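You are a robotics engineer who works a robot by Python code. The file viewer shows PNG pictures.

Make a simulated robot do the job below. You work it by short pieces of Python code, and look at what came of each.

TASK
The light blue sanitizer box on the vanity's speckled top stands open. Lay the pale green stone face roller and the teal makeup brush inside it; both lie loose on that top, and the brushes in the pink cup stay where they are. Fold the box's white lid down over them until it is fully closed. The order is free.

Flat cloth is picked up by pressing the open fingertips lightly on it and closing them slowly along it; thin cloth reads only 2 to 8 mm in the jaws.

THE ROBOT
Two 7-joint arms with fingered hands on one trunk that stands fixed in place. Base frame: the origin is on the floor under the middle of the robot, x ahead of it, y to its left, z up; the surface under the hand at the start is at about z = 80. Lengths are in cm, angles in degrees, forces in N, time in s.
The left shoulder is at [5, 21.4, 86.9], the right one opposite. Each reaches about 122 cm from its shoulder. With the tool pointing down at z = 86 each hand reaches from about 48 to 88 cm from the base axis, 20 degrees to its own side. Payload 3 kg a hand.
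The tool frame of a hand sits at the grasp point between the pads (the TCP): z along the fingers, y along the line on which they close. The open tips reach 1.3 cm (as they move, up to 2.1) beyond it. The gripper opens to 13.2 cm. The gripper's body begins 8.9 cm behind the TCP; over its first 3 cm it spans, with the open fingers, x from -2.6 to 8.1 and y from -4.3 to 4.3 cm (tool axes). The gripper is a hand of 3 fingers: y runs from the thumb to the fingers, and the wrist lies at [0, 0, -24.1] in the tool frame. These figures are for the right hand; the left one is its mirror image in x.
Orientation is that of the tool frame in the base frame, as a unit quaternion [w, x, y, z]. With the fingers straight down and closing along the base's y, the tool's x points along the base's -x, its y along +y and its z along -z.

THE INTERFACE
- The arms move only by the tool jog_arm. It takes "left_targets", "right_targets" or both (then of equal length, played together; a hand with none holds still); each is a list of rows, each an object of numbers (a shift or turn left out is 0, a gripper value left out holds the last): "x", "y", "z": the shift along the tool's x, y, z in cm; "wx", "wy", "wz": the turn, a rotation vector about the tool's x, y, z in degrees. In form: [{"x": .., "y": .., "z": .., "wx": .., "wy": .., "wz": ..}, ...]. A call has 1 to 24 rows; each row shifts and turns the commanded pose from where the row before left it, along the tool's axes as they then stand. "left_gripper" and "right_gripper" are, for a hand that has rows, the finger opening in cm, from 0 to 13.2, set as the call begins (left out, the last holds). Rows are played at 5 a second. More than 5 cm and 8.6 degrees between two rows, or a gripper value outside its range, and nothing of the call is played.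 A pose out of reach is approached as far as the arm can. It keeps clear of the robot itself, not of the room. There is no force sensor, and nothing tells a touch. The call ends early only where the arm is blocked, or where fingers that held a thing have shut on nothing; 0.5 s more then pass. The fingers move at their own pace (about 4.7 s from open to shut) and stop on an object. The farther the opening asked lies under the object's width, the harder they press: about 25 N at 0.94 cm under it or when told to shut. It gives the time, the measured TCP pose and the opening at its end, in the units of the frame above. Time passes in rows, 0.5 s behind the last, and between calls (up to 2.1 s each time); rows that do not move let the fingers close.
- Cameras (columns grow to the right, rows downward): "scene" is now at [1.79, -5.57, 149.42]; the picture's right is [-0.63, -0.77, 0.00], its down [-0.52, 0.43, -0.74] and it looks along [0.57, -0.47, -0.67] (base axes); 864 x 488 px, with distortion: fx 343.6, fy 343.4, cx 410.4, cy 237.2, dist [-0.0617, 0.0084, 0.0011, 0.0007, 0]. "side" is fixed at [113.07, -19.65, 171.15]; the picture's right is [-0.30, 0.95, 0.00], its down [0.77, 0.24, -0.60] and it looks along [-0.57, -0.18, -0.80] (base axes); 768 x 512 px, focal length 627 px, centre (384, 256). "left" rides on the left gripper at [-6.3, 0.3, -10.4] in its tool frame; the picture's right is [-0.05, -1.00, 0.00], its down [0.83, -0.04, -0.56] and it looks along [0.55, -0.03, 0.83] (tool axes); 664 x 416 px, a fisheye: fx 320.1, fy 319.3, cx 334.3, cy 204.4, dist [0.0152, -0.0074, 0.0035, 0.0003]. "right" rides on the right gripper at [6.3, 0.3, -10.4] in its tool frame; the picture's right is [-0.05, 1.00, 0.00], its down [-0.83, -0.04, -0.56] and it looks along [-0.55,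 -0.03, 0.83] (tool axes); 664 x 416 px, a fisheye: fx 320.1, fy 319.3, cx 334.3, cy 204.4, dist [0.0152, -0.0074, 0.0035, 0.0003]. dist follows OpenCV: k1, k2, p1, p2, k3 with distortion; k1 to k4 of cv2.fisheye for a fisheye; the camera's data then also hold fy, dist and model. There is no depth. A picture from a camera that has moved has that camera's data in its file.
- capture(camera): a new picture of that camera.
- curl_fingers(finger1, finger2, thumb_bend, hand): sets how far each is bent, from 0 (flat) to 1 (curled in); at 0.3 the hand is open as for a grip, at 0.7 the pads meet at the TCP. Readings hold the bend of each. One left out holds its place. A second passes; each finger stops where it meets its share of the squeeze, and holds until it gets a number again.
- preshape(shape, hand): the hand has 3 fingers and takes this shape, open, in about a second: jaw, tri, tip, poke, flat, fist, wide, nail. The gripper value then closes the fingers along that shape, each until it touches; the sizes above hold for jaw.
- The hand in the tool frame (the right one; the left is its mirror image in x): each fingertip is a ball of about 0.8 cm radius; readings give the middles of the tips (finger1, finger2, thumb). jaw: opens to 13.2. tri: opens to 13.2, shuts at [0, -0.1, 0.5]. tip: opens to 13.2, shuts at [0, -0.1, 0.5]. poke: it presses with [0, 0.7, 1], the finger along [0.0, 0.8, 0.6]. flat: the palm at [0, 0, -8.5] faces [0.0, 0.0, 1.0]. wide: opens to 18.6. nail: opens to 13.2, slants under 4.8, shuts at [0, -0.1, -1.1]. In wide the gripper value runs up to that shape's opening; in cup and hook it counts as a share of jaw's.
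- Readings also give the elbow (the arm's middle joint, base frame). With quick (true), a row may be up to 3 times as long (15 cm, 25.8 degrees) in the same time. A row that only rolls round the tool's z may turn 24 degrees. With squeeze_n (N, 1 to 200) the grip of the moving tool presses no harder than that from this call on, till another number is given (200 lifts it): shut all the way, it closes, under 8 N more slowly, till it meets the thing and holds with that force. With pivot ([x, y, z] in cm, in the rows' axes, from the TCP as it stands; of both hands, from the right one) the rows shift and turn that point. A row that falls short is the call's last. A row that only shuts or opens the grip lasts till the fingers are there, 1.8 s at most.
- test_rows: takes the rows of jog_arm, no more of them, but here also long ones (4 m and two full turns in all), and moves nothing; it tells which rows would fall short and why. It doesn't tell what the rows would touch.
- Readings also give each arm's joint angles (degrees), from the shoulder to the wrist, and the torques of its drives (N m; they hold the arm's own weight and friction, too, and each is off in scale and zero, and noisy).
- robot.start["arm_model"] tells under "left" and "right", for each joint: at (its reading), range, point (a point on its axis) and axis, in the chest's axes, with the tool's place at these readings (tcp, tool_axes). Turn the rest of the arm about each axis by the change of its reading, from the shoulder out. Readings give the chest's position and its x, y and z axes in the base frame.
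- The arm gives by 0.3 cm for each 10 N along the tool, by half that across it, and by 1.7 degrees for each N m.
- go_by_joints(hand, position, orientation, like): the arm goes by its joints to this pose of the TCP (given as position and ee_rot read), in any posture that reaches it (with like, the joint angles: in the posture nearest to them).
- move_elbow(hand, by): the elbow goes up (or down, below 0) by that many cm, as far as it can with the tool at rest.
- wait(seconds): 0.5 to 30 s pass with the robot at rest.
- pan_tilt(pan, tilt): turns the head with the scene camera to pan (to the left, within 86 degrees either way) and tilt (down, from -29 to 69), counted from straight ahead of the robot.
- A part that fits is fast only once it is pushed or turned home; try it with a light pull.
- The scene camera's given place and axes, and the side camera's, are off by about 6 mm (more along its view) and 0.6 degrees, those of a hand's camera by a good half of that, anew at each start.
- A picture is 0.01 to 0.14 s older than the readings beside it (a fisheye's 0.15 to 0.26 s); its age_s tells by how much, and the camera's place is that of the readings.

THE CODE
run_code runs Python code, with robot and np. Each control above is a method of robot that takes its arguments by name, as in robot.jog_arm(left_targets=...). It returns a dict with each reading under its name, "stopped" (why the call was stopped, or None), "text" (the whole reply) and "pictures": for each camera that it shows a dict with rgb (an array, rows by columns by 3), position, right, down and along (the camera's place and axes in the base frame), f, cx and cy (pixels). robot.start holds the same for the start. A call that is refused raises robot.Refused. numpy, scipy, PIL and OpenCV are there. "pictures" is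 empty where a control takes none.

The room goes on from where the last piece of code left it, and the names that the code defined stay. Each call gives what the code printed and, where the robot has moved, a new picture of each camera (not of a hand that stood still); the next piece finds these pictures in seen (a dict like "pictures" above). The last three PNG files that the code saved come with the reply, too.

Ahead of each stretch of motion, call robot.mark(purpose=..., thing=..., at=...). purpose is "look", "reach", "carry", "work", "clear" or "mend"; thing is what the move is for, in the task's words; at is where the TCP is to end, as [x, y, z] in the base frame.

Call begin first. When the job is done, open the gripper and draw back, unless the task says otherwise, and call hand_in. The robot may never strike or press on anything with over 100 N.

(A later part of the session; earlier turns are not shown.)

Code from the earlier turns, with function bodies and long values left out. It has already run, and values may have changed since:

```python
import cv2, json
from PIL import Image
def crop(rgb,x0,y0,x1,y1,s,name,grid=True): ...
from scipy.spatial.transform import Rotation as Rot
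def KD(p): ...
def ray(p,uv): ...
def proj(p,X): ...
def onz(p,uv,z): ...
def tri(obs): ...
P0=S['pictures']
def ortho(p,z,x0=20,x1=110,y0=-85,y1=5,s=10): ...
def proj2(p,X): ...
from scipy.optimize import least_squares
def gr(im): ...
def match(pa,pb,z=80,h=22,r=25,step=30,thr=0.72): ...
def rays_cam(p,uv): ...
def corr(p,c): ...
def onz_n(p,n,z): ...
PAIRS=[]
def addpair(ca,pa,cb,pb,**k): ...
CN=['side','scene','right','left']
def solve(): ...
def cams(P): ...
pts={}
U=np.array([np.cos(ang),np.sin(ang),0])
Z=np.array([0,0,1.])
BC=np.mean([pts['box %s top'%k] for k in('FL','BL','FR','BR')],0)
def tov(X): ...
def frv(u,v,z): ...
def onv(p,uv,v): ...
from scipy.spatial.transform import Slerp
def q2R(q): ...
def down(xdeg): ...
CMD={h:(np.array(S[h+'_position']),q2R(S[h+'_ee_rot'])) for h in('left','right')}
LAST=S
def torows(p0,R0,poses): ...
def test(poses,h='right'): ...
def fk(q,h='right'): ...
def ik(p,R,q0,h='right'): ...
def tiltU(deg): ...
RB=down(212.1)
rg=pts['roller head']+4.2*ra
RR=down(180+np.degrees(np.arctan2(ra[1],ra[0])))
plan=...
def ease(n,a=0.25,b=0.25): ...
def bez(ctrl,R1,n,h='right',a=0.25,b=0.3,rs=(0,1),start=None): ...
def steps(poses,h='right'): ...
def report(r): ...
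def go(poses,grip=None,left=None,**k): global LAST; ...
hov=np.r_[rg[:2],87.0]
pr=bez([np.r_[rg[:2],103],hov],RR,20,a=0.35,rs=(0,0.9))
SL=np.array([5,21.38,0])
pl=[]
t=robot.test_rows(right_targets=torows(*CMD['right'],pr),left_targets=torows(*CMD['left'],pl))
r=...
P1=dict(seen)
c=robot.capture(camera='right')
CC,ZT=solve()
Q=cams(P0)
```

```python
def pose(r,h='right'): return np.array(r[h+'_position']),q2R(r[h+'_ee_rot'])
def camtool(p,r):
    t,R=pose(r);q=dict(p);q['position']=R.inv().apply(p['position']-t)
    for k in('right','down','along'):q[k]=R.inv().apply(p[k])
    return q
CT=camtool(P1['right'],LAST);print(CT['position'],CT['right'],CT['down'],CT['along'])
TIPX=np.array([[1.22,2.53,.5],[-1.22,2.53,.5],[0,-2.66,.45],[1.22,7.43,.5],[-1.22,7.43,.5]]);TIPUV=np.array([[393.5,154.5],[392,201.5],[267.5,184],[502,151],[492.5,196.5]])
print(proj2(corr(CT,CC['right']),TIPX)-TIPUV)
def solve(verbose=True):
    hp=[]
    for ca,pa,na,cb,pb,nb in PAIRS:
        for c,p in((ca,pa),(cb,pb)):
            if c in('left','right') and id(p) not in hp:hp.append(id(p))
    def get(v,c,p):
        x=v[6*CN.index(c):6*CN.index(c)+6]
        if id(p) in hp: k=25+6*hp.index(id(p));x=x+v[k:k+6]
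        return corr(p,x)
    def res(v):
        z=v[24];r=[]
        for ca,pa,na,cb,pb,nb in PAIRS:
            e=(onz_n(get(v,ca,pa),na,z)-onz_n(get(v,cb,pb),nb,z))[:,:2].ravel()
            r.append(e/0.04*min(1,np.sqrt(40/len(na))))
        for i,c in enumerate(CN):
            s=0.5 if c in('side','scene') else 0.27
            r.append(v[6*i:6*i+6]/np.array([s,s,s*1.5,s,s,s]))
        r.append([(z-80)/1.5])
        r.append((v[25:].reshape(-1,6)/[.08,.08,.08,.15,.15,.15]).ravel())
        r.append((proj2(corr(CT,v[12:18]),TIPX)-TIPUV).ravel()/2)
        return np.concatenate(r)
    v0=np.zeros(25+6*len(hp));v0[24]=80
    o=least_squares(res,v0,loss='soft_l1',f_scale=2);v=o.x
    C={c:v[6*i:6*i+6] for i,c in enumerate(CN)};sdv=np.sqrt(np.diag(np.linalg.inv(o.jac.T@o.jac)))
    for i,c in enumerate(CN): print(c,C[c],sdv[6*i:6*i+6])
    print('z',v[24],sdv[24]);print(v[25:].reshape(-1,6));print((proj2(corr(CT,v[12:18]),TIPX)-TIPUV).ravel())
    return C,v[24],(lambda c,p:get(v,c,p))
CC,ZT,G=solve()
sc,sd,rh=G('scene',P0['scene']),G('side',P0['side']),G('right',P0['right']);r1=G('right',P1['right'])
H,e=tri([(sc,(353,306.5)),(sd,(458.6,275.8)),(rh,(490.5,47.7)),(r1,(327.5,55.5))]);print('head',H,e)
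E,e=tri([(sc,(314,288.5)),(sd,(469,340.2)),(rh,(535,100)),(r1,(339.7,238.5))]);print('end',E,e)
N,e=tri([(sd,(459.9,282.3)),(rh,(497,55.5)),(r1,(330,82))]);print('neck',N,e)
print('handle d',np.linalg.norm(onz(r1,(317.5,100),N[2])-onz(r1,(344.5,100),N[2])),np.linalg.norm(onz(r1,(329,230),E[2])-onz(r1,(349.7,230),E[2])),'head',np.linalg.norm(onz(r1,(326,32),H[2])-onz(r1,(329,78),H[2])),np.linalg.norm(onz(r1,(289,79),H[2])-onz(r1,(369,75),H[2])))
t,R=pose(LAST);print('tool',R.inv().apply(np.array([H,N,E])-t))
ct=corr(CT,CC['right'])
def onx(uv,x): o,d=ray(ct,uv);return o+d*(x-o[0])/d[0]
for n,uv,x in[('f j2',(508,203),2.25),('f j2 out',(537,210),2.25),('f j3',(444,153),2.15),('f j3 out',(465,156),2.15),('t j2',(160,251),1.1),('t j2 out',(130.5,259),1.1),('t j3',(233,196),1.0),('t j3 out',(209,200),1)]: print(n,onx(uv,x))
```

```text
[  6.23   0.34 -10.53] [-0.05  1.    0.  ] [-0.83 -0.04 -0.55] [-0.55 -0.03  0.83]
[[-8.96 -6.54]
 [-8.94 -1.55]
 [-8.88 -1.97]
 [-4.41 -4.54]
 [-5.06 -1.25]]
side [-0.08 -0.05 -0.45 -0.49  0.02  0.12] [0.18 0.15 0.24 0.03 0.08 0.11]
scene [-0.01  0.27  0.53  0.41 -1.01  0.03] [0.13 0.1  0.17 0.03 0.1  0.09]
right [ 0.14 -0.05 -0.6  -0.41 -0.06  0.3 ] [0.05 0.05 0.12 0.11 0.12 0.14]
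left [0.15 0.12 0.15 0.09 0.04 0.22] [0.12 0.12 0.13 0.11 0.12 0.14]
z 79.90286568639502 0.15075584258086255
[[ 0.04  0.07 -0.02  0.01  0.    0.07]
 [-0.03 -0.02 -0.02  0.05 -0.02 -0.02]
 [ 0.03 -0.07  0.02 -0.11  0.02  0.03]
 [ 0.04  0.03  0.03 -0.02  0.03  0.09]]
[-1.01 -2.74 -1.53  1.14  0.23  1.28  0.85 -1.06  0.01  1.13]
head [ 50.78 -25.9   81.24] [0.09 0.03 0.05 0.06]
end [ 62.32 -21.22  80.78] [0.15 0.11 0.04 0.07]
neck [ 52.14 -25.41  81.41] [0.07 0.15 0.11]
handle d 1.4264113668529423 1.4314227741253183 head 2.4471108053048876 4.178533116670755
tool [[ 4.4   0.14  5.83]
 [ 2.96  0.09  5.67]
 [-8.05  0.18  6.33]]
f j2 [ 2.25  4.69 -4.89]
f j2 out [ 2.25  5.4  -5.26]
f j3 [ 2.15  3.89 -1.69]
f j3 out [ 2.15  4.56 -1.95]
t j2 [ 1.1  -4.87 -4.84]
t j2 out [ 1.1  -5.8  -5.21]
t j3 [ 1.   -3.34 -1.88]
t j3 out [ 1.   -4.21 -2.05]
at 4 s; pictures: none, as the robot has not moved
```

```python
CMD['right']=(CMD['right'][0]+[0.1,-0.02,0.03],CMD['right'][1])
g=CMD['right'][0]+RR.apply([0.1,0.13,0]);g[2]=81.42;print(g)
r=go(bez([g],RR,7,a=0.25,b=0.5))
r=go([CMD['right']]*2,0,squeeze_n=14)
```

```text
[ 54.67 -24.29  81.42]
stopped None t 6.2 pos [ 54.76 -24.26  81.48] uvz [ -4.4  -33.06  81.48] err [0.09 0.03 0.06] [ 0.13 -0.09 -0.33] w 3.43
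 tips [[1.22, 2.62, 0.47], [-1.2, 2.59, 0.59], [0.01, -2.68, 0.41]] bend [0.59, 0.59, 0.6] 
 tips uvz [[-5.13, -35.86, 81.01], [-2.76, -35.4, 80.9], [-4.88, -30.42, 81.07]]
 q [4.2, 10.0, -1.2, 28.0, 3.6, 12.6, -117.7] tau [-0.52, -11.21, -0.57, -1.4, 0.11, -0.17, 0.12]
stopped None t 8.0 pos [ 54.72 -24.21  81.46] uvz [ -4.41 -33.12  81.46] err [0.05 0.08 0.04] [ 0.16 -0.2  -0.33] w 0.89
 tips [[1.15, 1.27, 0.59], [-1.19, 1.16, 0.5], [-0.01, -1.43, 0.4]] bend [0.68, 0.68, 0.67] 
 tips uvz [[-5.31, -34.58, 80.87], [-3.03, -34.05, 80.97], [-4.65, -31.71, 81.06]]
 q [4.1, 10.0, -1.1, 28.1, 3.5, 12.5, -117.7] tau [-0.5, -10.55, 0.03, 1.45, 0.18, 0.98, 0.12]
at 8 s; pictures: scene, right, side
```

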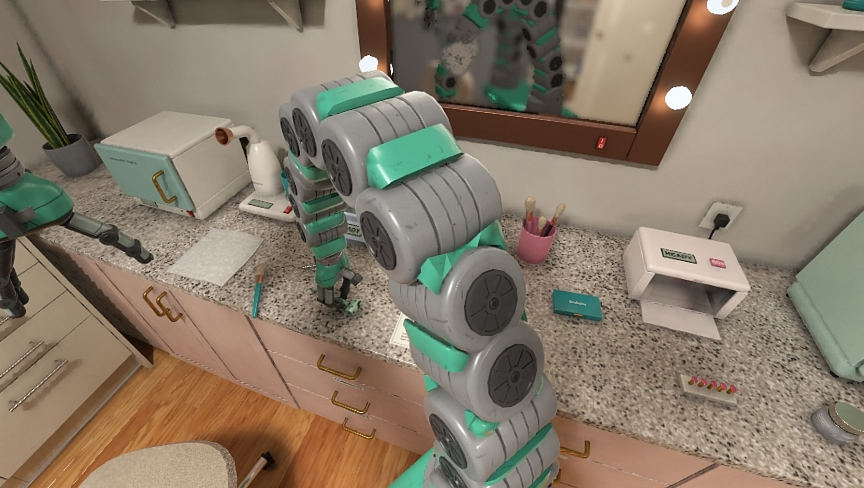

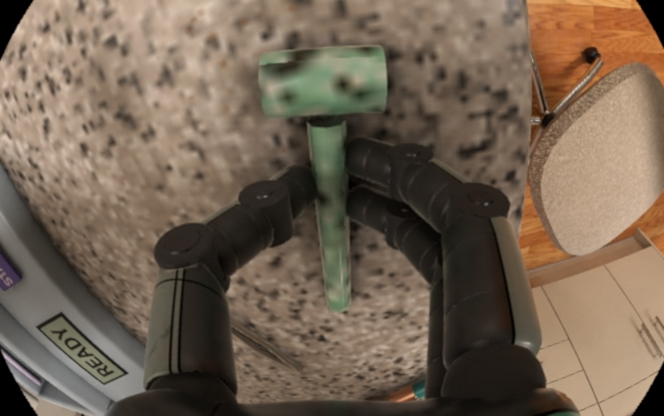

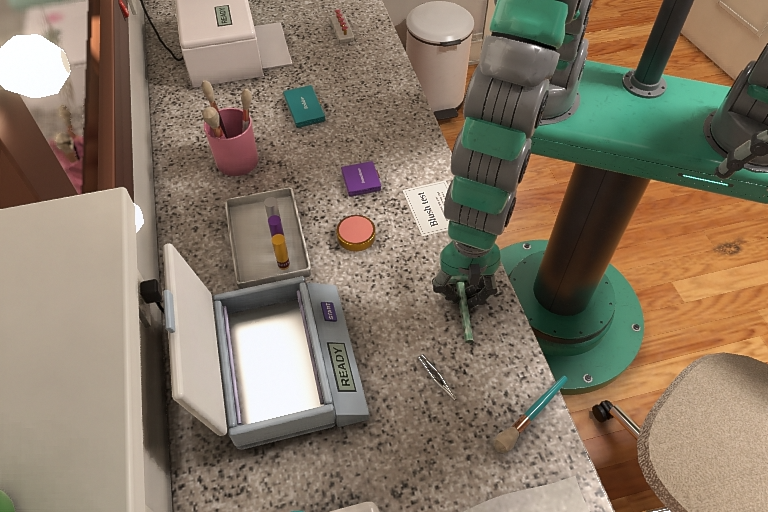

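```python
P2=dict(seen)
OBS=[('brush end',(253.3,316.5),(564.5,376.5),(600.3,74.5)),('ferrule/teal',(258.3,282.8),(526.3,417.5),(591.7,127)),('brush tip',(262,265),(499,446.5),(585,157)),
  ('box FL top',(329.5,210),(332,407),None),('box BL top',(351,184.5),(228.5,430),(449,292)),('box FR top',(403.5,226.5),(303,276.5),(392.5,194)),('box BR top',(418,197),(212,295),(346.5,258)),('lid L top',(349,139.5),(181,393.5),None),('lid R top',None,(171,243.5),(339.5,340)),
  ('tab L',(375.3,138.3),(172,328),(420,364.5)),('tab R',(394,140.5),(168.5,290),(389.5,360.5)),('lid BL',(351,183),(225,432),(449,295)),('lid BR',(419,195),(212,296),(343,263)),('floor BL',(353,198.5),None,(443,272)),('lamp R',(411,201.5),(224.5,306),(359,252.5)),('start',(380,235.5),(328.3,311),(428,185))]
for n,a,b,c in OBS:
    X,e=tri([(p,u) for p,u in((sc,a),(sd,b),(rh,c)) if u]);pts[n]=X;print(n,X,tov(X),e)
for nm,uv in dict(inFL=(324,403),inFR=(299.5,283),inBL=(236,425),inBR=(221,301)).items(): print(nm,tov(onz(sd,uv,86.6)))
for nm,uv in dict(lampFR=(296.5,292),lampFL=(319.5,401),lampBR=(226,307),lampBL=(240.5,421)).items(): print(nm,tov(onz(sd,uv,85.6)))
def onu(p,uv,u):
    o,d=ray(p,uv);return tov(o+d*(u-(o-BC)@U)/(d@U))
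print('floor at right wall',onu(sd,(262,306),-10.5))
crop(P2['right']['rgb'],110,10,560,416,3,'a.png')
crop(P2['side']['rgb'],410,210,530,350,7,'b.png')
crop(P2['side']['rgb'],200,265,340,345,8,'c.png')
for n,uv,x in[('f j2',(480,198),2.25),('f j2 out',(509,205),2.25),('f j3',(412,152),2.15),('f j3 out',(434,155),2.15),('t j2',(183,245),1.1),('t j2 out',(155,252),1.1),('t j3',(263,194),1.0),('t j3 out',(239,198),1)]: print(n,onx(uv,x))
```

```text
brush end [63.93 -5.5  80.5 ] [ 13.34 -44.08  80.5 ] [0.08 0.04 0.05]
ferrule/teal [ 72.78 -10.26  81.3 ] [ 18.31 -35.34  81.3 ] [0.12 0.07 0.14]
brush tip [ 78.32 -13.25  81.52] [ 21.41 -29.87  81.52] [0.18 0.1  0.19]
box FL top [ 81.97 -37.41  86.71] [11.66 -7.46 86.71] [0.01 0.01]
box BL top [ 89.54 -49.69  86.85] [11.55  6.96 86.85] [0.12 0.23 0.19]
box FR top [ 62.09 -49.83  86.47] [-11.78  -7.5   86.47] [0.3  0.07 0.28]
box BR top [ 70.   -62.2   86.64] [-11.64   7.18  86.64] [0.15 0.14 0.23]
lid L top [ 91.29 -52.02 101.55] [ 11.8    9.87 101.55] [0.03 0.03]
lid R top [ 71.38 -64.55 101.27] [-11.73   9.9  101.27] [0.12 0.12]
tab L [ 84.1  -56.97 102.77] [  3.07  10.25 102.77] [0.2  0.17 0.1 ]
tab R [ 79.16 -60.26 102.84] [ -2.86  10.4  102.84] [0.22 0.25 0.09]
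lid BL [ 90.01 -49.95  87.13] [11.81  7.43 87.13] [0.06 0.21 0.17]
lid BR [ 70.2  -62.61  87.02] [-11.7    7.63  87.02] [0.21 0.48 0.35]
floor BL [ 89.06 -49.34  81.57] [11.33  6.42 81.57] [0.08 0.08]
lamp R [ 70.76 -59.98  85.6 ] [-9.83  5.7  85.6 ] [0.1  0.02 0.1 ]
start [ 65.59 -44.31  83.73] [ -5.88 -10.32  83.73] [0.03 0.03 0.05]
inFL [10.74 -6.48 86.6 ]
inFR [-10.51  -6.68  86.6 ]
inBL [10.84  6.1  86.6 ]
inBR [-10.26   6.03  86.6 ]
lampFR [-9.58 -5.91 85.6 ]
lampFL [ 9.84 -5.91 85.6 ]
lampBR [-9.6   5.51 85.6 ]
lampBL [ 9.97  5.55 85.6 ]
floor at right wall [-10.5    0.12  82.28]
f j2 [ 2.25  3.99 -4.6 ]
f j2 out [ 2.25  4.68 -4.98]
f j3 [ 2.15  2.82 -1.56]
f j3 out [ 2.15  3.51 -1.83]
t j2 [ 1.1  -4.18 -4.58]
t j2 out [ 1.1  -5.03 -4.89]
t j3 [ 1.   -2.25 -1.86]
t j3 out [ 1.   -3.07 -2.04]
at 8 s; pictures: a.png, b.png, c.png
```

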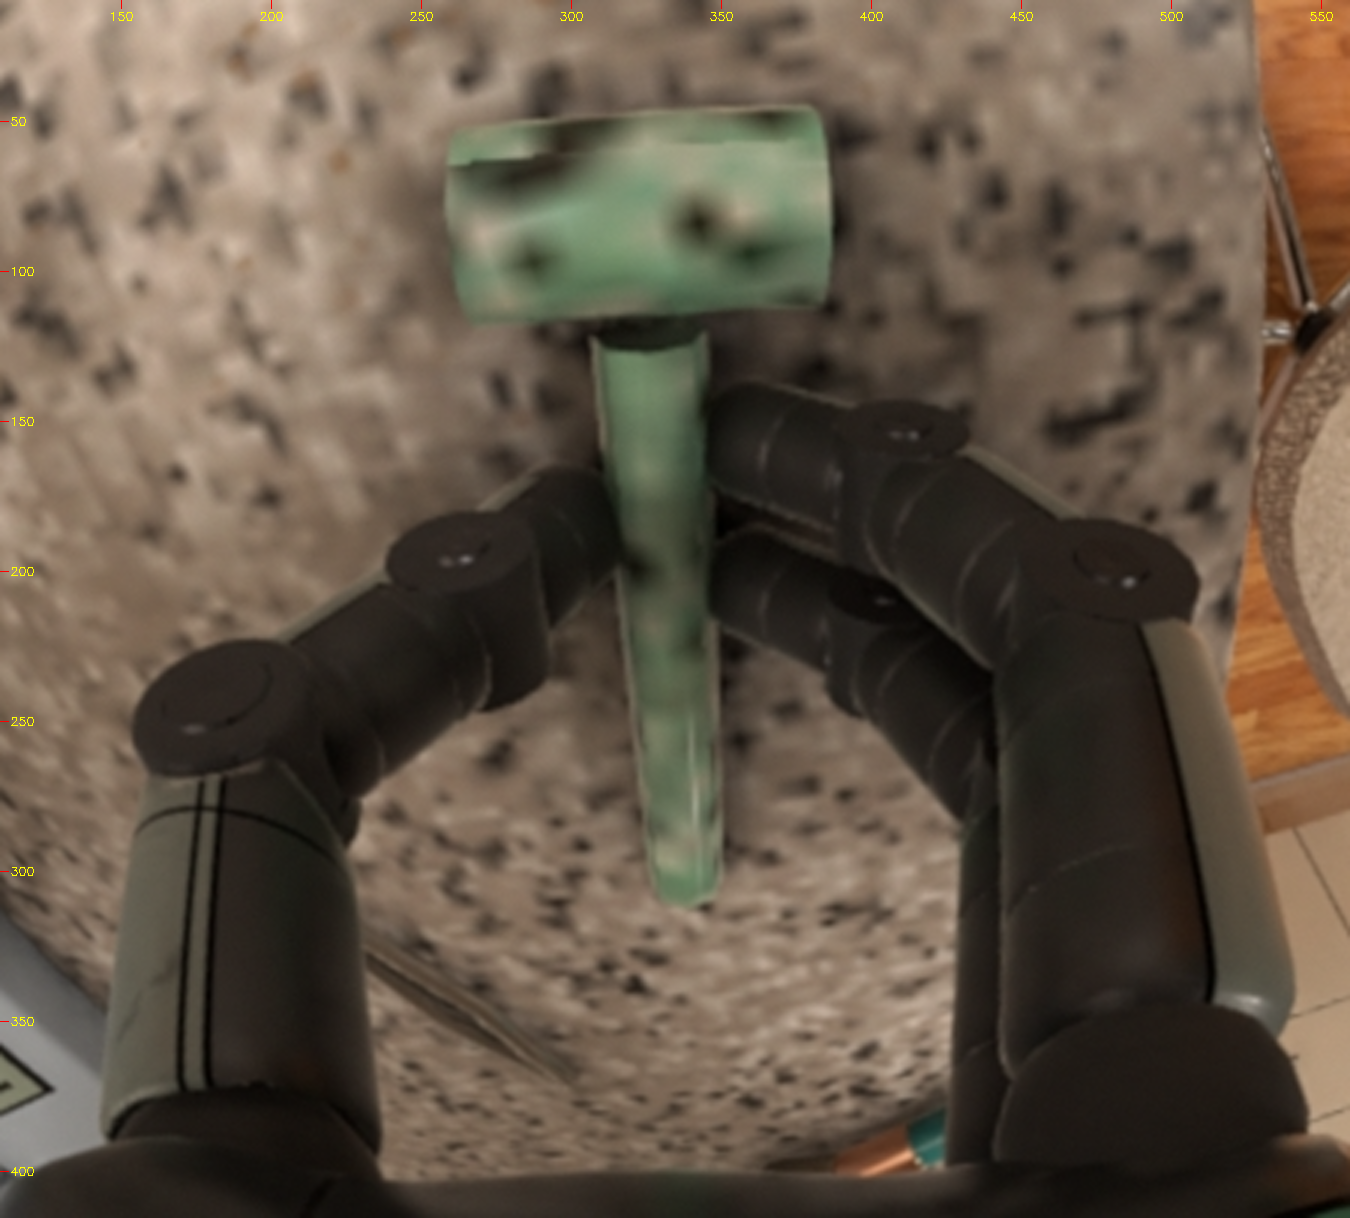

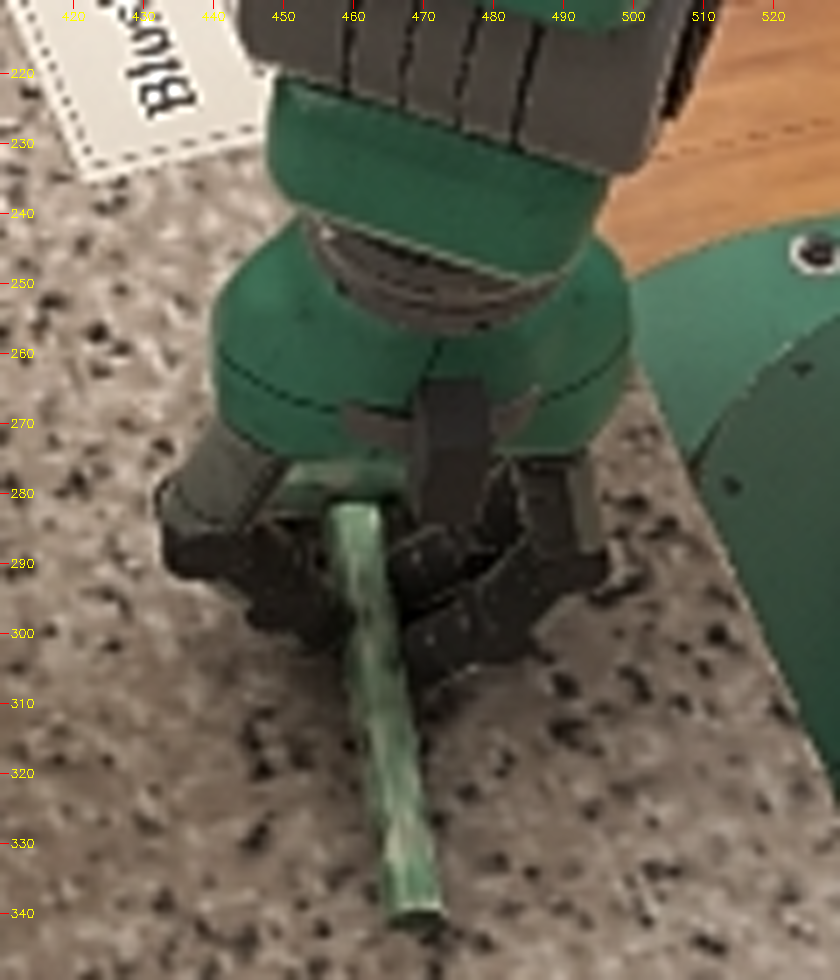

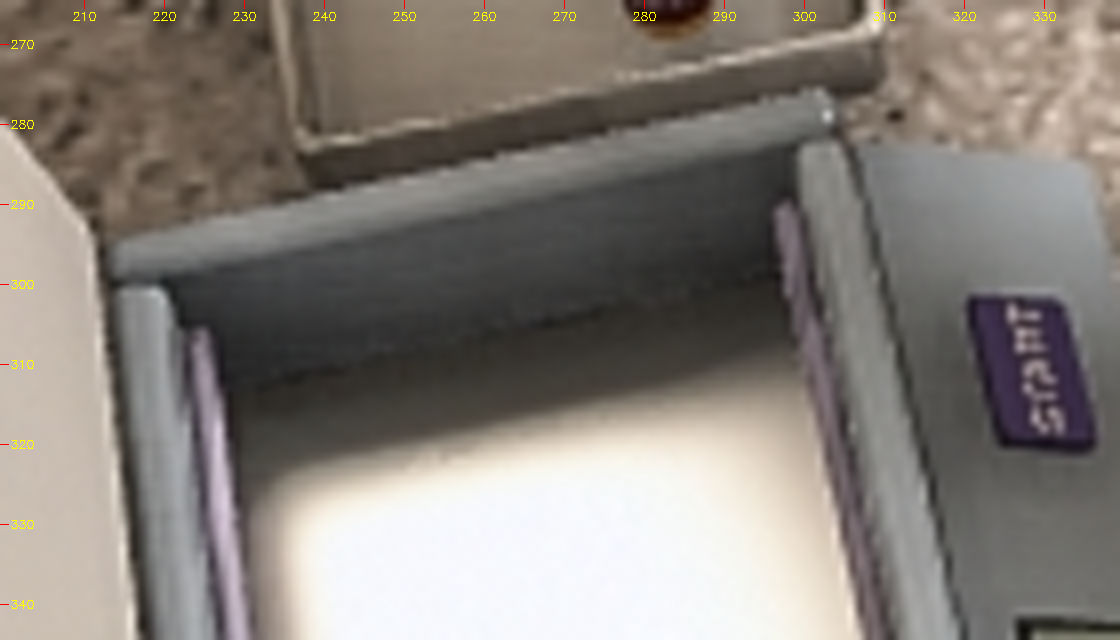

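```python
Rp1=tiltU(8)*down(212.1-15)
place1=frv(-3.5,1.5,83.6);hov1=frv(-3.5,0.8,90.0)
p0=CMD['right'][0]
pr=bez([p0+[0,0,13],frv(-3.8,-12,96),frv(-3.5,0,95),hov1],Rp1,22,a=0.35,b=0.3,rs=(0.1,0.9))
print(steps(pr));print(np.array([tov(p) for p,_ in pr]).T)
t=test(pr+[(place1,Rp1)])
if 'every row' in t['text']:
    robot.mark(purpose='carry',thing='pale green stone face roller',at=[float(x) for x in place1])
    r=go(pr)
```

```text
(np.float64(2.7990635773415367), np.float64(0.7997870216501392))
[[ -4.49  -4.49  -4.49  -4.48  -4.46  -4.42  -4.37  -4.3   -4.22  -4.13  -4.05  -3.97  -3.89  -3.8   -3.72  -3.65  -3.59  -3.54  -3.52  -3.5   -3.5
   -3.5 ]
 [-33.08 -33.06 -32.95 -32.66 -32.03 -30.92 -29.24 -27.   -24.48 -21.83 -19.12 -16.36 -13.58 -10.78  -7.98  -5.28  -3.02  -1.26  -0.07   0.54   0.76
    0.8 ]
 [ 81.6   82.15  83.05  84.29  85.79  87.45  89.11  90.62  91.83  92.74  93.42  93.89  94.17  94.27  94.17  93.83  93.28  92.54  91.66  90.81  90.21
   90.  ]]
every row is in reach
right fingertips at the last pose, as now bent (base frame): [[72.4, -52.3, 82.8], [74.7, -51.6, 82.9], [74.3, -54.4, 83.3]]
stopped None t 12.7 pos [ 73.64 -52.32  89.92] uvz [-3.32  0.74 89.92] err [ 0.13  0.15 -0.08] [ 0.13 -0.12 -0.15] w 0.85
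 tips [[1.15, 1.27, 0.59], [-1.19, 1.16, 0.5], [-0.01, -1.43, 0.4]] bend [0.68, 0.68, 0.67] 
 tips uvz [[-4.09, -0.69, 89.12], [-1.86, 0.01, 89.32], [-3.68, 2.17, 89.71]]
 q [17.3, 19.0, 3.5, 9.9, -8.5, 25.5, -128.9] tau [0.2, -22.4, -1.3, -6.45, -0.24, 0.08, 0.15]
at 13 s; pictures: scene, right, side
```

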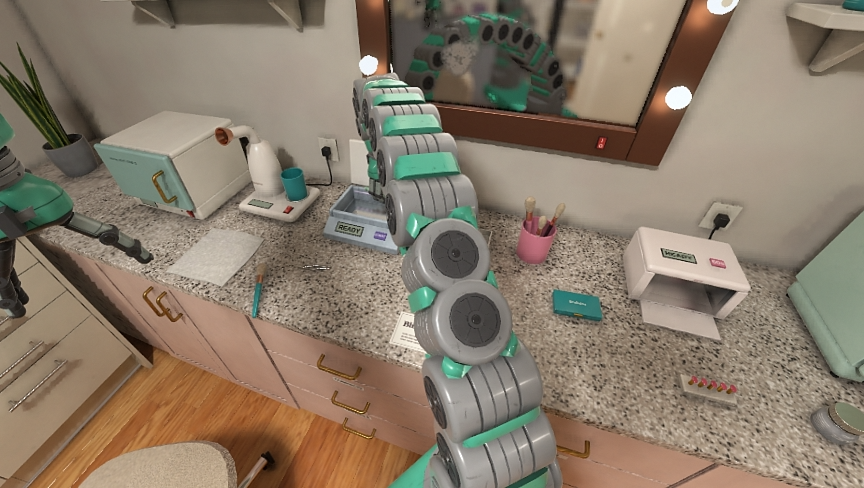

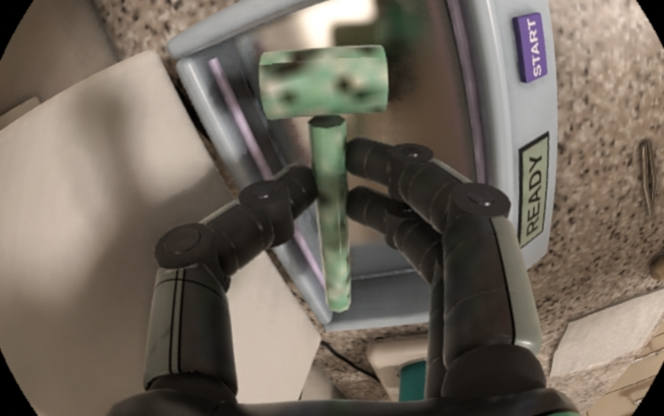

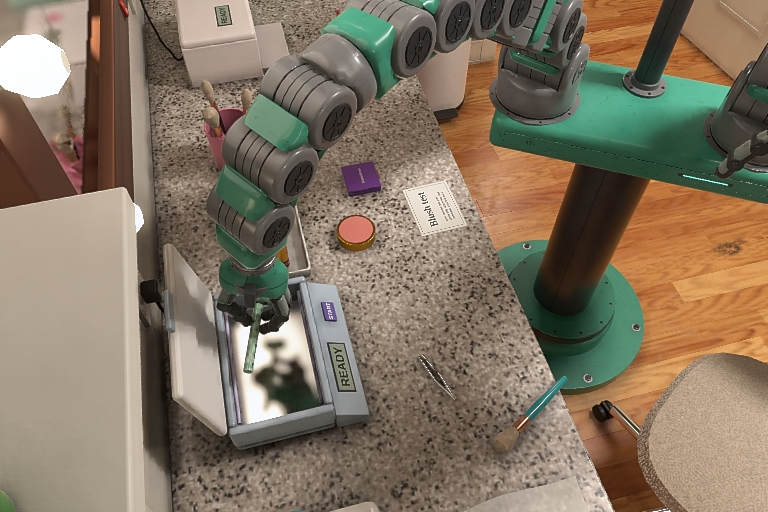

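```python
P3=dict(seen);Q3=cams(P3)
def overlay(p,lines,box,s,name):
    x0,y0,x1,y1=box;crop(p['rgb'],*box,s,name);im=np.array(Image.open(name))
    for L,col in lines:
        L=np.array(L,float);X=np.concatenate([np.linspace(a,b,25) for a,b in zip(L[:-1],L[1:])])
        uv=(proj2(p,np.array([frv(*x) for x in X]))-[x0,y0]+.5)*s
        for u in uv: cv2.circle(im,(int(u[0]),int(u[1])),1,col,-1)
    Image.fromarray(im).save(name)
def rect(u0,u1,v0,v1,z): return [(u0,v0,z),(u1,v0,z),(u1,v1,z),(u0,v1,z),(u0,v0,z)]
LN=[(rect(-10.65,10.65,-6.5,6.2,86.65),(255,0,0)),(rect(-10.65,10.65,-6.5,6.2,82.0),(255,255,0))]
overlay(Q3['right'],LN,(150,0,570,350),3,'a.png');overlay(sd,LN,(200,265,345,450),6,'b.png');overlay(rh,LN,(335,180,495,305),7,'c.png')
```

```text
at 13 s; pictures: a.png, b.png, c.png
```

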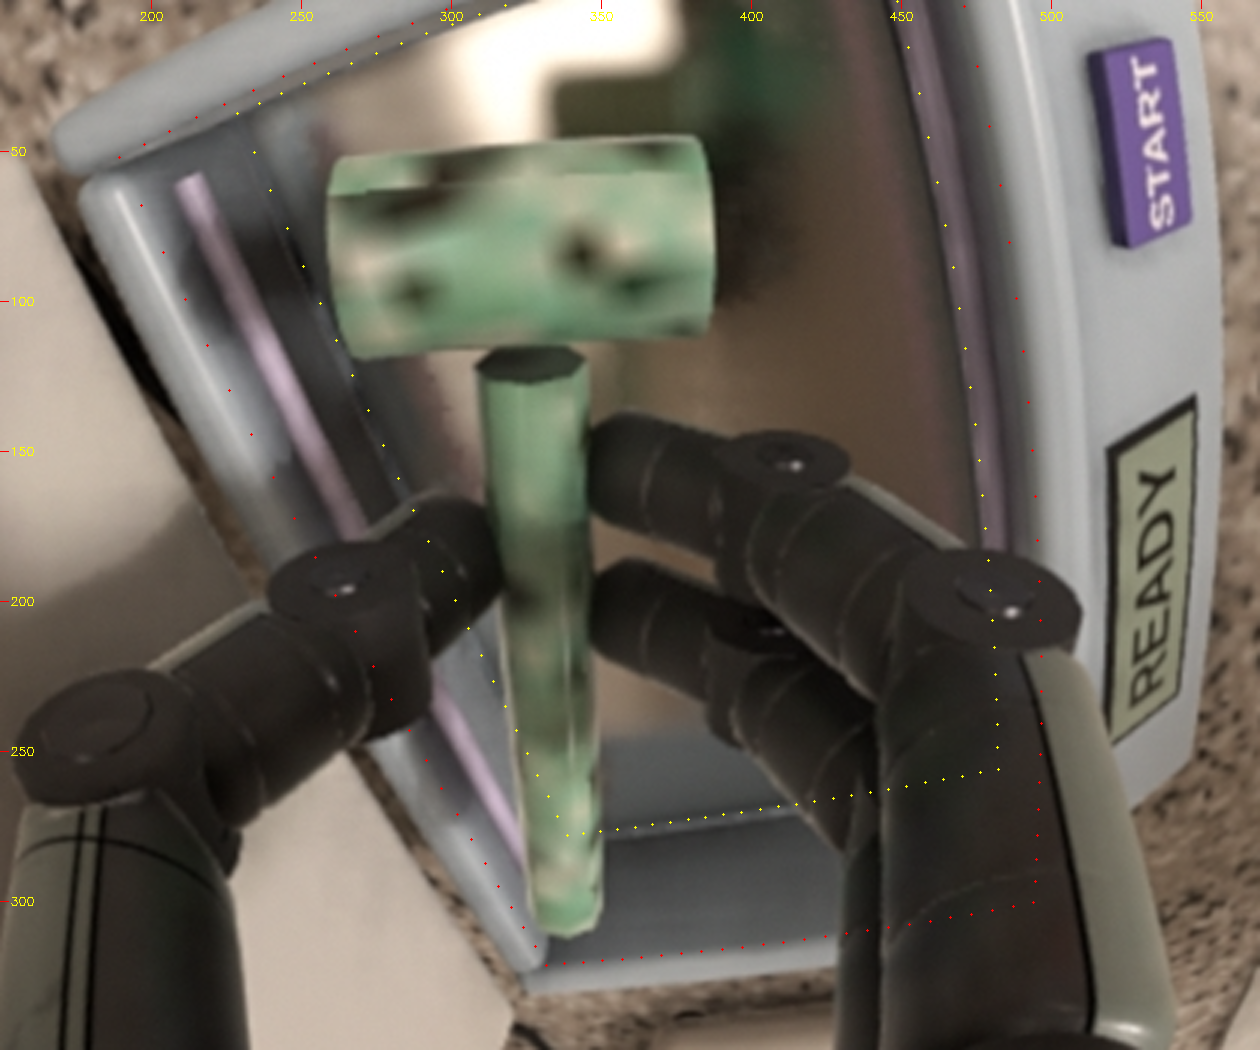

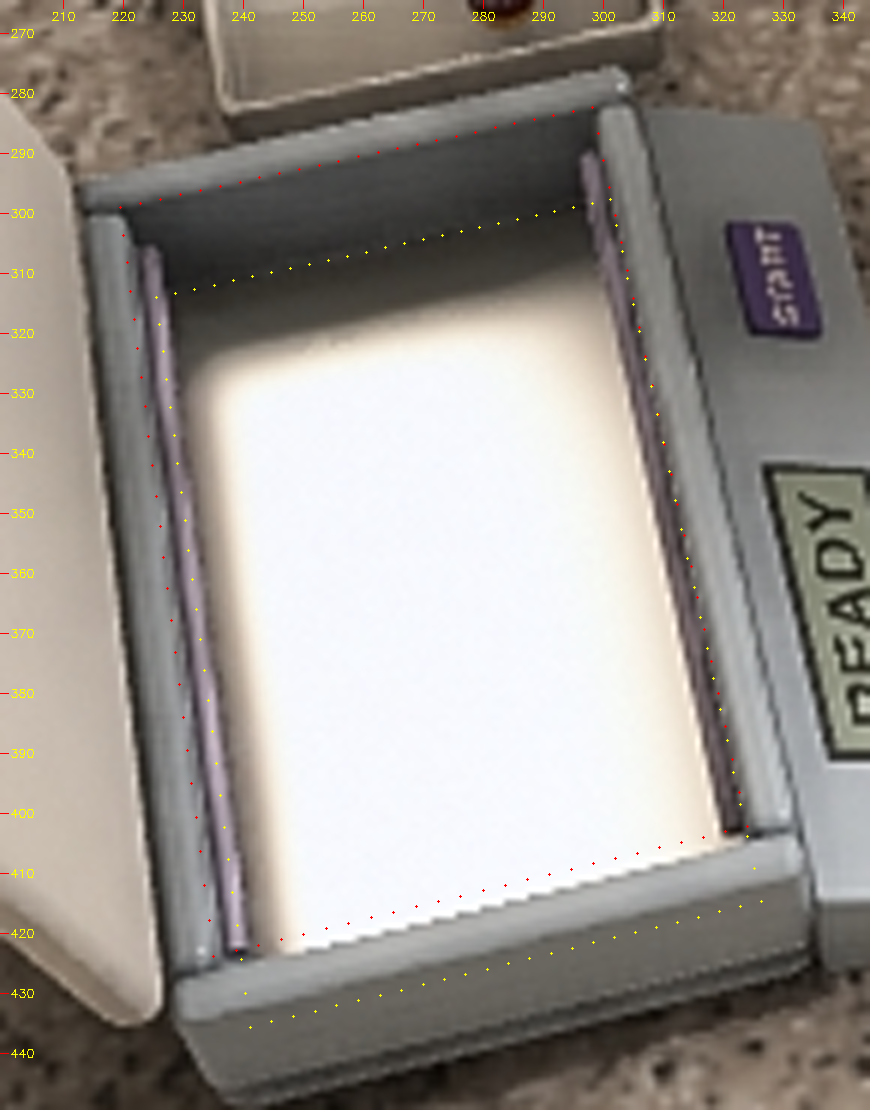

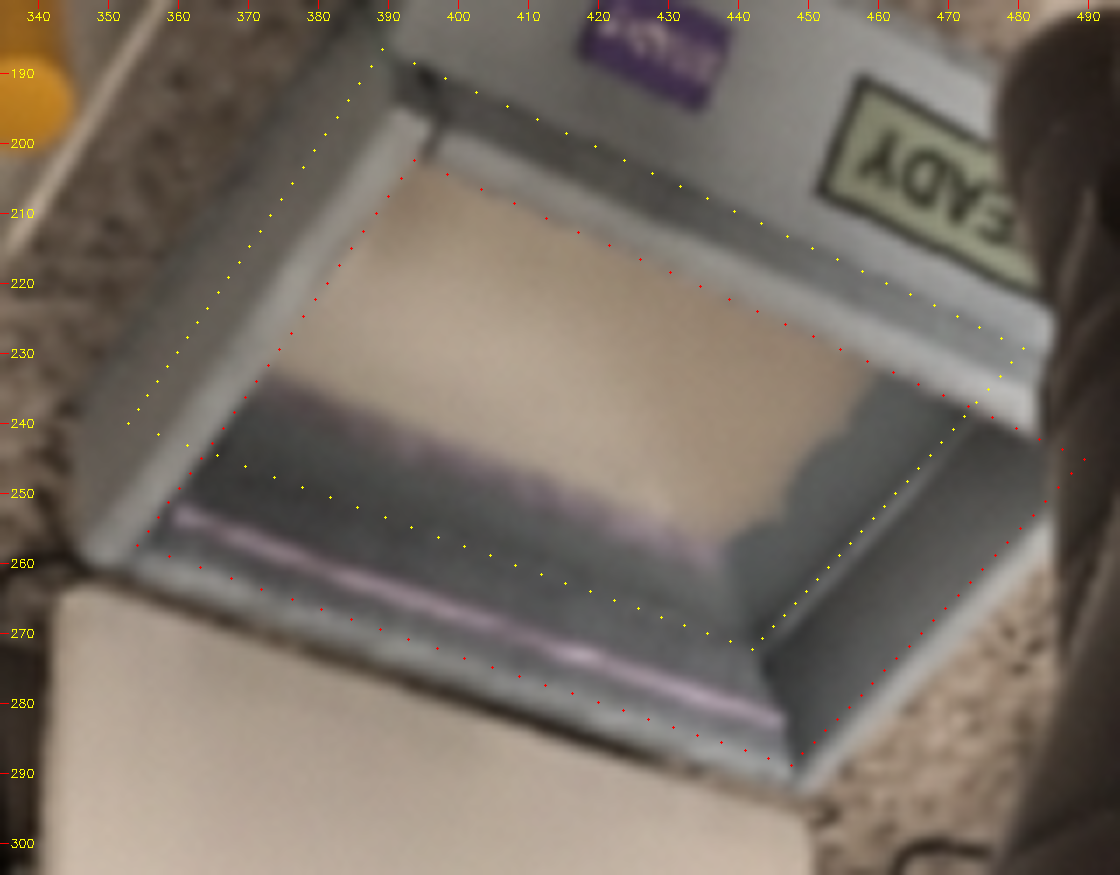

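```python
place1=frv(-3.6,1.5,84.1)
r=go(bez([place1],Rp1,8,a=0.25,b=0.55))
if r['stopped'] is None and abs(r['right_position'][2]-84.1)<0.35:
    robot.mark(purpose='clear',thing='pale green stone face roller',at=[float(x) for x in place1])
    r=go([CMD['right']],2.6)
```

```text
stopped None t 14.4 pos [ 73.87 -53.18  84.08] uvz [-3.58  1.59 84.08] err [ 0.07 -0.07 -0.02] [ 0.15 -0.23 -0.14] w 0.84
 tips [[1.15, 1.27, 0.59], [-1.19, 1.16, 0.5], [-0.01, -1.43, 0.4]] bend [0.68, 0.68, 0.67] 
 tips uvz [[-4.35, 0.16, 83.28], [-2.12, 0.86, 83.48], [-3.94, 3.02, 83.87]]
 q [17.6, 20.2, 3.8, 10.8, -8.6, 23.1, -128.8] tau [0.05, -22.96, -1.34, -6.28, -0.21, 0.09, 0.19]
stopped None t 15.8 pos [ 73.85 -53.17  83.87] uvz [-3.59  1.57 83.87] err [ 0.05 -0.06 -0.23] [ 0.13 -0.12 -0.15] w 2.33
 tips [[1.2, 2.08, 0.51], [-1.2, 2.15, 0.63], [0.02, -2.2, 0.5]] bend [0.62, 0.62, 0.63] 
 tips uvz [[-4.2, -0.65, 83.04], [-1.87, -0.08, 83.01], [-4.18, 3.74, 83.67]]
 q [17.7, 20.2, 3.8, 10.8, -8.6, 23.1, -128.9] tau [-0.31, -21.1, -1.16, -4.66, -0.1, -0.04, 0.13]
at 16 s; pictures: scene, right, side
```

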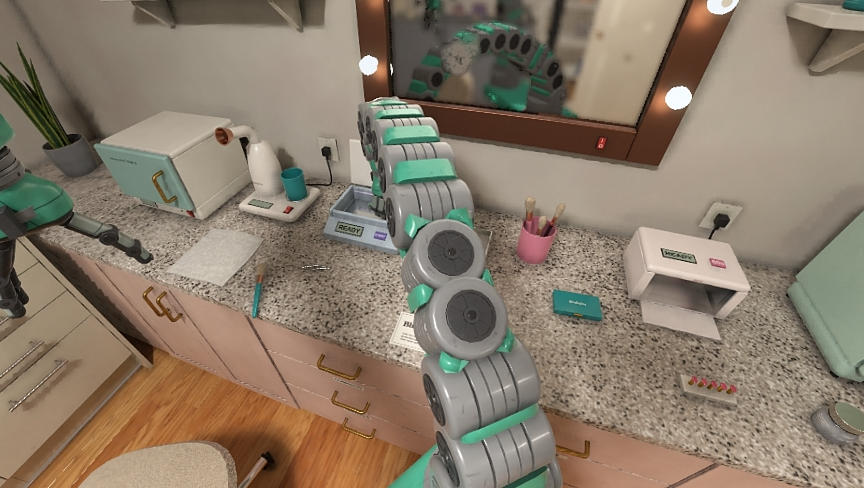

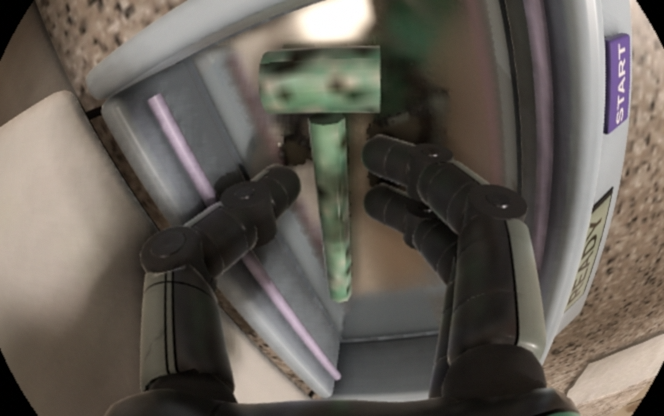

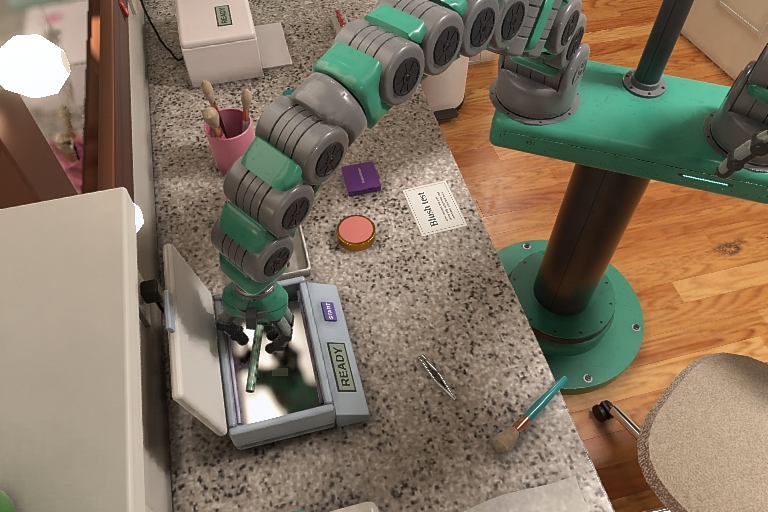

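```python
ba=pts['brush tip']-pts['brush end'];print(np.linalg.norm(ba));ba/=np.linalg.norm(ba);bg=pts['brush end']+8.7*ba
RBr=down(180+np.degrees(np.arctan2(ba[1],ba[0])))
p0=CMD['right'][0]
pr=bez([frv(-3.6,0.3,96),frv(-3.6,-1,98),np.r_[bg[:2],97],np.r_[bg[:2],86.8]],RBr,24,a=0.3,b=0.3,rs=(0.15,0.92))
print(steps(pr));print(np.array([tov(p) for p,_ in pr]).T)
t=test(pr[:23]+[(np.r_[bg[:2],81.55],RBr)])
if 'every row' in t['text']:
    robot.mark(purpose='reach',thing='teal makeup brush',at=[float(bg[0]),float(bg[1]),81.55])
    r=go(pr)
```

```text
16.373396879026384
(np.float64(3.1822349834668087), np.float64(3.562638237317957))
[[ -3.6   -3.6   -3.59  -3.56  -3.41  -2.96  -1.99  -0.62   0.89   2.44   4.02   5.61   7.2    8.8   10.39  11.97  13.52  14.9   16.    16.82  17.34
   17.57  17.62  17.63]
 [  1.48   1.41   1.28   1.03   0.53  -0.55  -2.51  -5.1   -7.83 -10.59 -13.35 -16.1  -18.85 -21.58 -24.29 -26.98 -29.62 -31.94 -33.8  -35.18 -36.04
  -36.43 -36.52 -36.53]
 [ 84.32  84.98  86.08  87.6   89.52  91.64  93.47  94.66  95.31  95.62  95.72  95.64  95.43  95.07  94.58  93.94  93.1   92.11  91.02  89.85  88.68
   87.67  87.02  86.8 ]]
every row is in reach
right fingertips at the last pose, as now bent (base frame): [[71.5, -7.2, 81.0], [73.6, -8.3, 80.9], [70.5, -11.5, 81.0]]
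stopped None t 20.9 pos [71.64 -9.61 86.77] uvz [ 17.69 -36.5   86.77] err [ 0.06  0.01 -0.03] [-0.11  0.03  0.2 ] w 2.34
 tips [[1.2, 2.08, 0.51], [-1.2, 2.15, 0.63], [0.02, -2.2, 0.5]] bend [0.62, 0.62, 0.63] 
 tips uvz [[18.89, -38.57, 86.26], [20.15, -36.53, 86.14], [15.76, -35.42, 86.27]]
 q [-2.5, 16.7, -6.0, 14.4, 8.0, 23.9, -52.6] tau [-0.3, -19.45, 1.45, -4.46, 0.17, 0.3, 0.12]
at 21 s; pictures: scene, right, side
```

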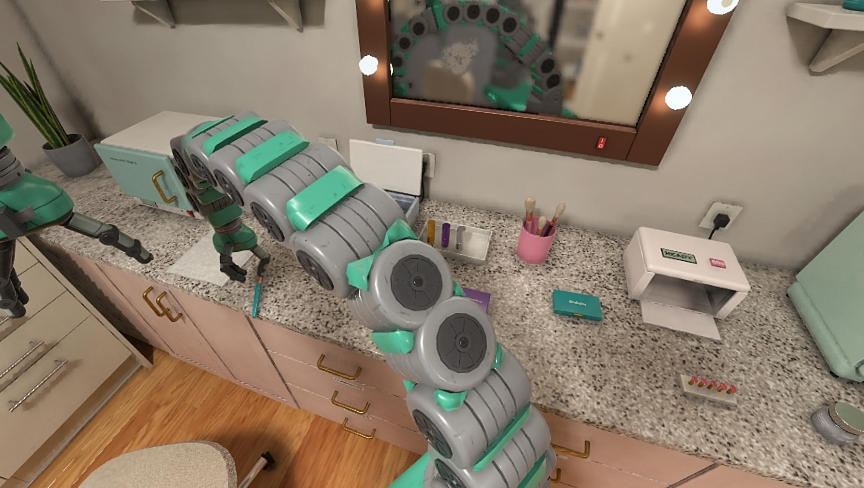

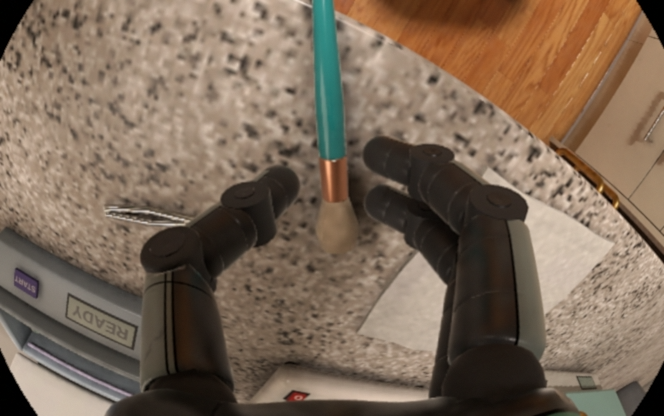

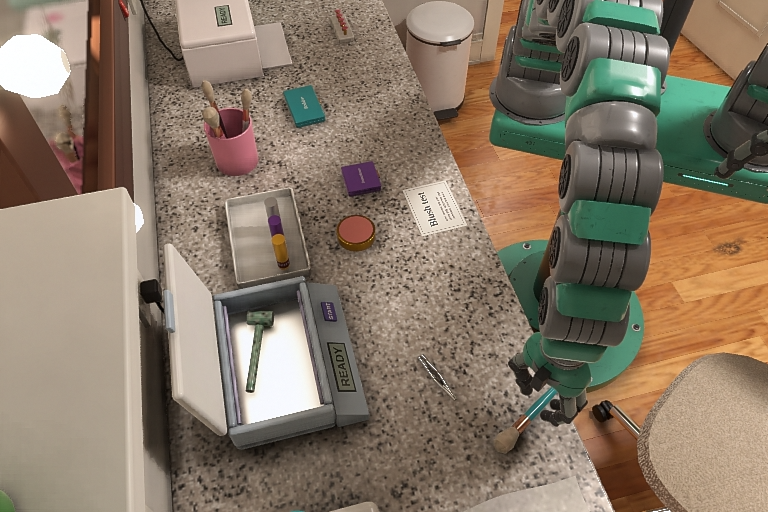

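```python
P4=dict(seen);Q4=cams(P4);r4=Q4['right']
crop(P4['right']['rgb'],240,0,440,270,4,'a.png')
t,R=pose(LAST)
im=P4['right']['rgb'].astype(float)
for y,z in((5,80.65),(50,80.85),(100,81.05),(150,81.15)):
    m=(im[y,295:365,1]-im[y,295:365,0])>12;xs=np.where(m)[0]+295
    a=onz(r4,(xs[0]-.5,y),z);b=onz(r4,(xs[-1]+.5,y),z);print(y,xs[0],xs[-1],R.inv().apply((a+b)/2-t),np.linalg.norm(a-b))
print('tip',R.inv().apply(onz(r4,(339,254),82.4)-t),np.linalg.norm(onz(r4,(316,228),81.4)-onz(r4,(359,226),81.4)))
print('roller',tov(onz(sd,(260,318.5),83.3)),tov(onz(sd,(250.5,390.5),82.8)))
```

```text
5 312 332 [7.09 0.11 6.12] 1.0427423439886114
50 314 338 [4.73 0.17 5.92] 1.2687979603555533
100 315 342 [2.06 0.13 5.72] 1.4806569123771338
150 319 344 [-0.85  0.11  5.62] 1.4667151672397991
tip [-7.64  0.18  4.37] 2.7883375748320507
roller [-7.55  0.7  83.3 ] [ 4.32  3.88 82.8 ]
at 21 s; pictures: a.png
```

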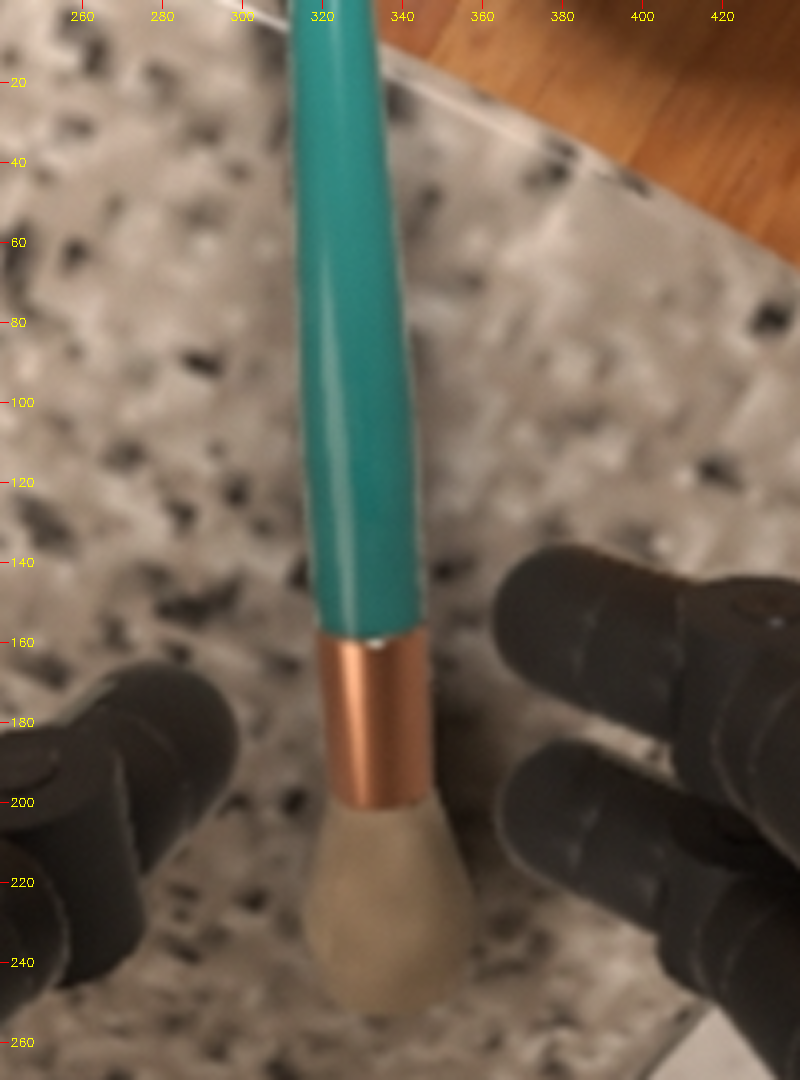

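```python
g=CMD['right'][0]+RBr.apply([0.0,0.17,0]);g[2]=81.58
r=go(bez([g],RBr,7,a=0.25,b=0.5))
r=go([CMD['right']],0,squeeze_n=12)
```

```text
stopped None t 22.5 pos [71.66 -9.47 81.56] uvz [ 17.78 -36.61  81.56] err [ 0.   -0.   -0.02] [-0.11  0.03  0.2 ] w 2.31
 tips [[1.2, 2.08, 0.51], [-1.2, 2.15, 0.63], [0.02, -2.2, 0.5]] bend [0.62, 0.62, 0.63] 
 tips uvz [[18.99, -38.68, 81.05], [20.24, -36.63, 80.93], [15.86, -35.53, 81.06]]
 q [-2.7, 17.8, -6.1, 15.4, 8.0, 21.6, -52.7] tau [0.05, -15.37, 0.97, -1.67, -0.03, -0.28, 0.17]
stopped None t 23.8 pos [71.67 -9.45 81.54] uvz [ 17.8  -36.62  81.54] err [ 0.01  0.02 -0.04] [0.  0.  0.2] w 0.98
 tips [[1.2, 1.45, 0.5], [-1.24, 1.38, 0.61], [0.02, -1.32, 0.4]] bend [0.66, 0.66, 0.68] 
 tips uvz [[18.46, -38.38, 81.04], [19.61, -36.23, 80.93], [16.64, -35.98, 81.14]]
 q [-2.7, 17.8, -6.1, 15.4, 8.0, 21.6, -52.7] tau [-0.23, -17.82, 1.56, -2.42, 0.1, 0.51, 0.1]
at 24 s; pictures: scene, right, side
```

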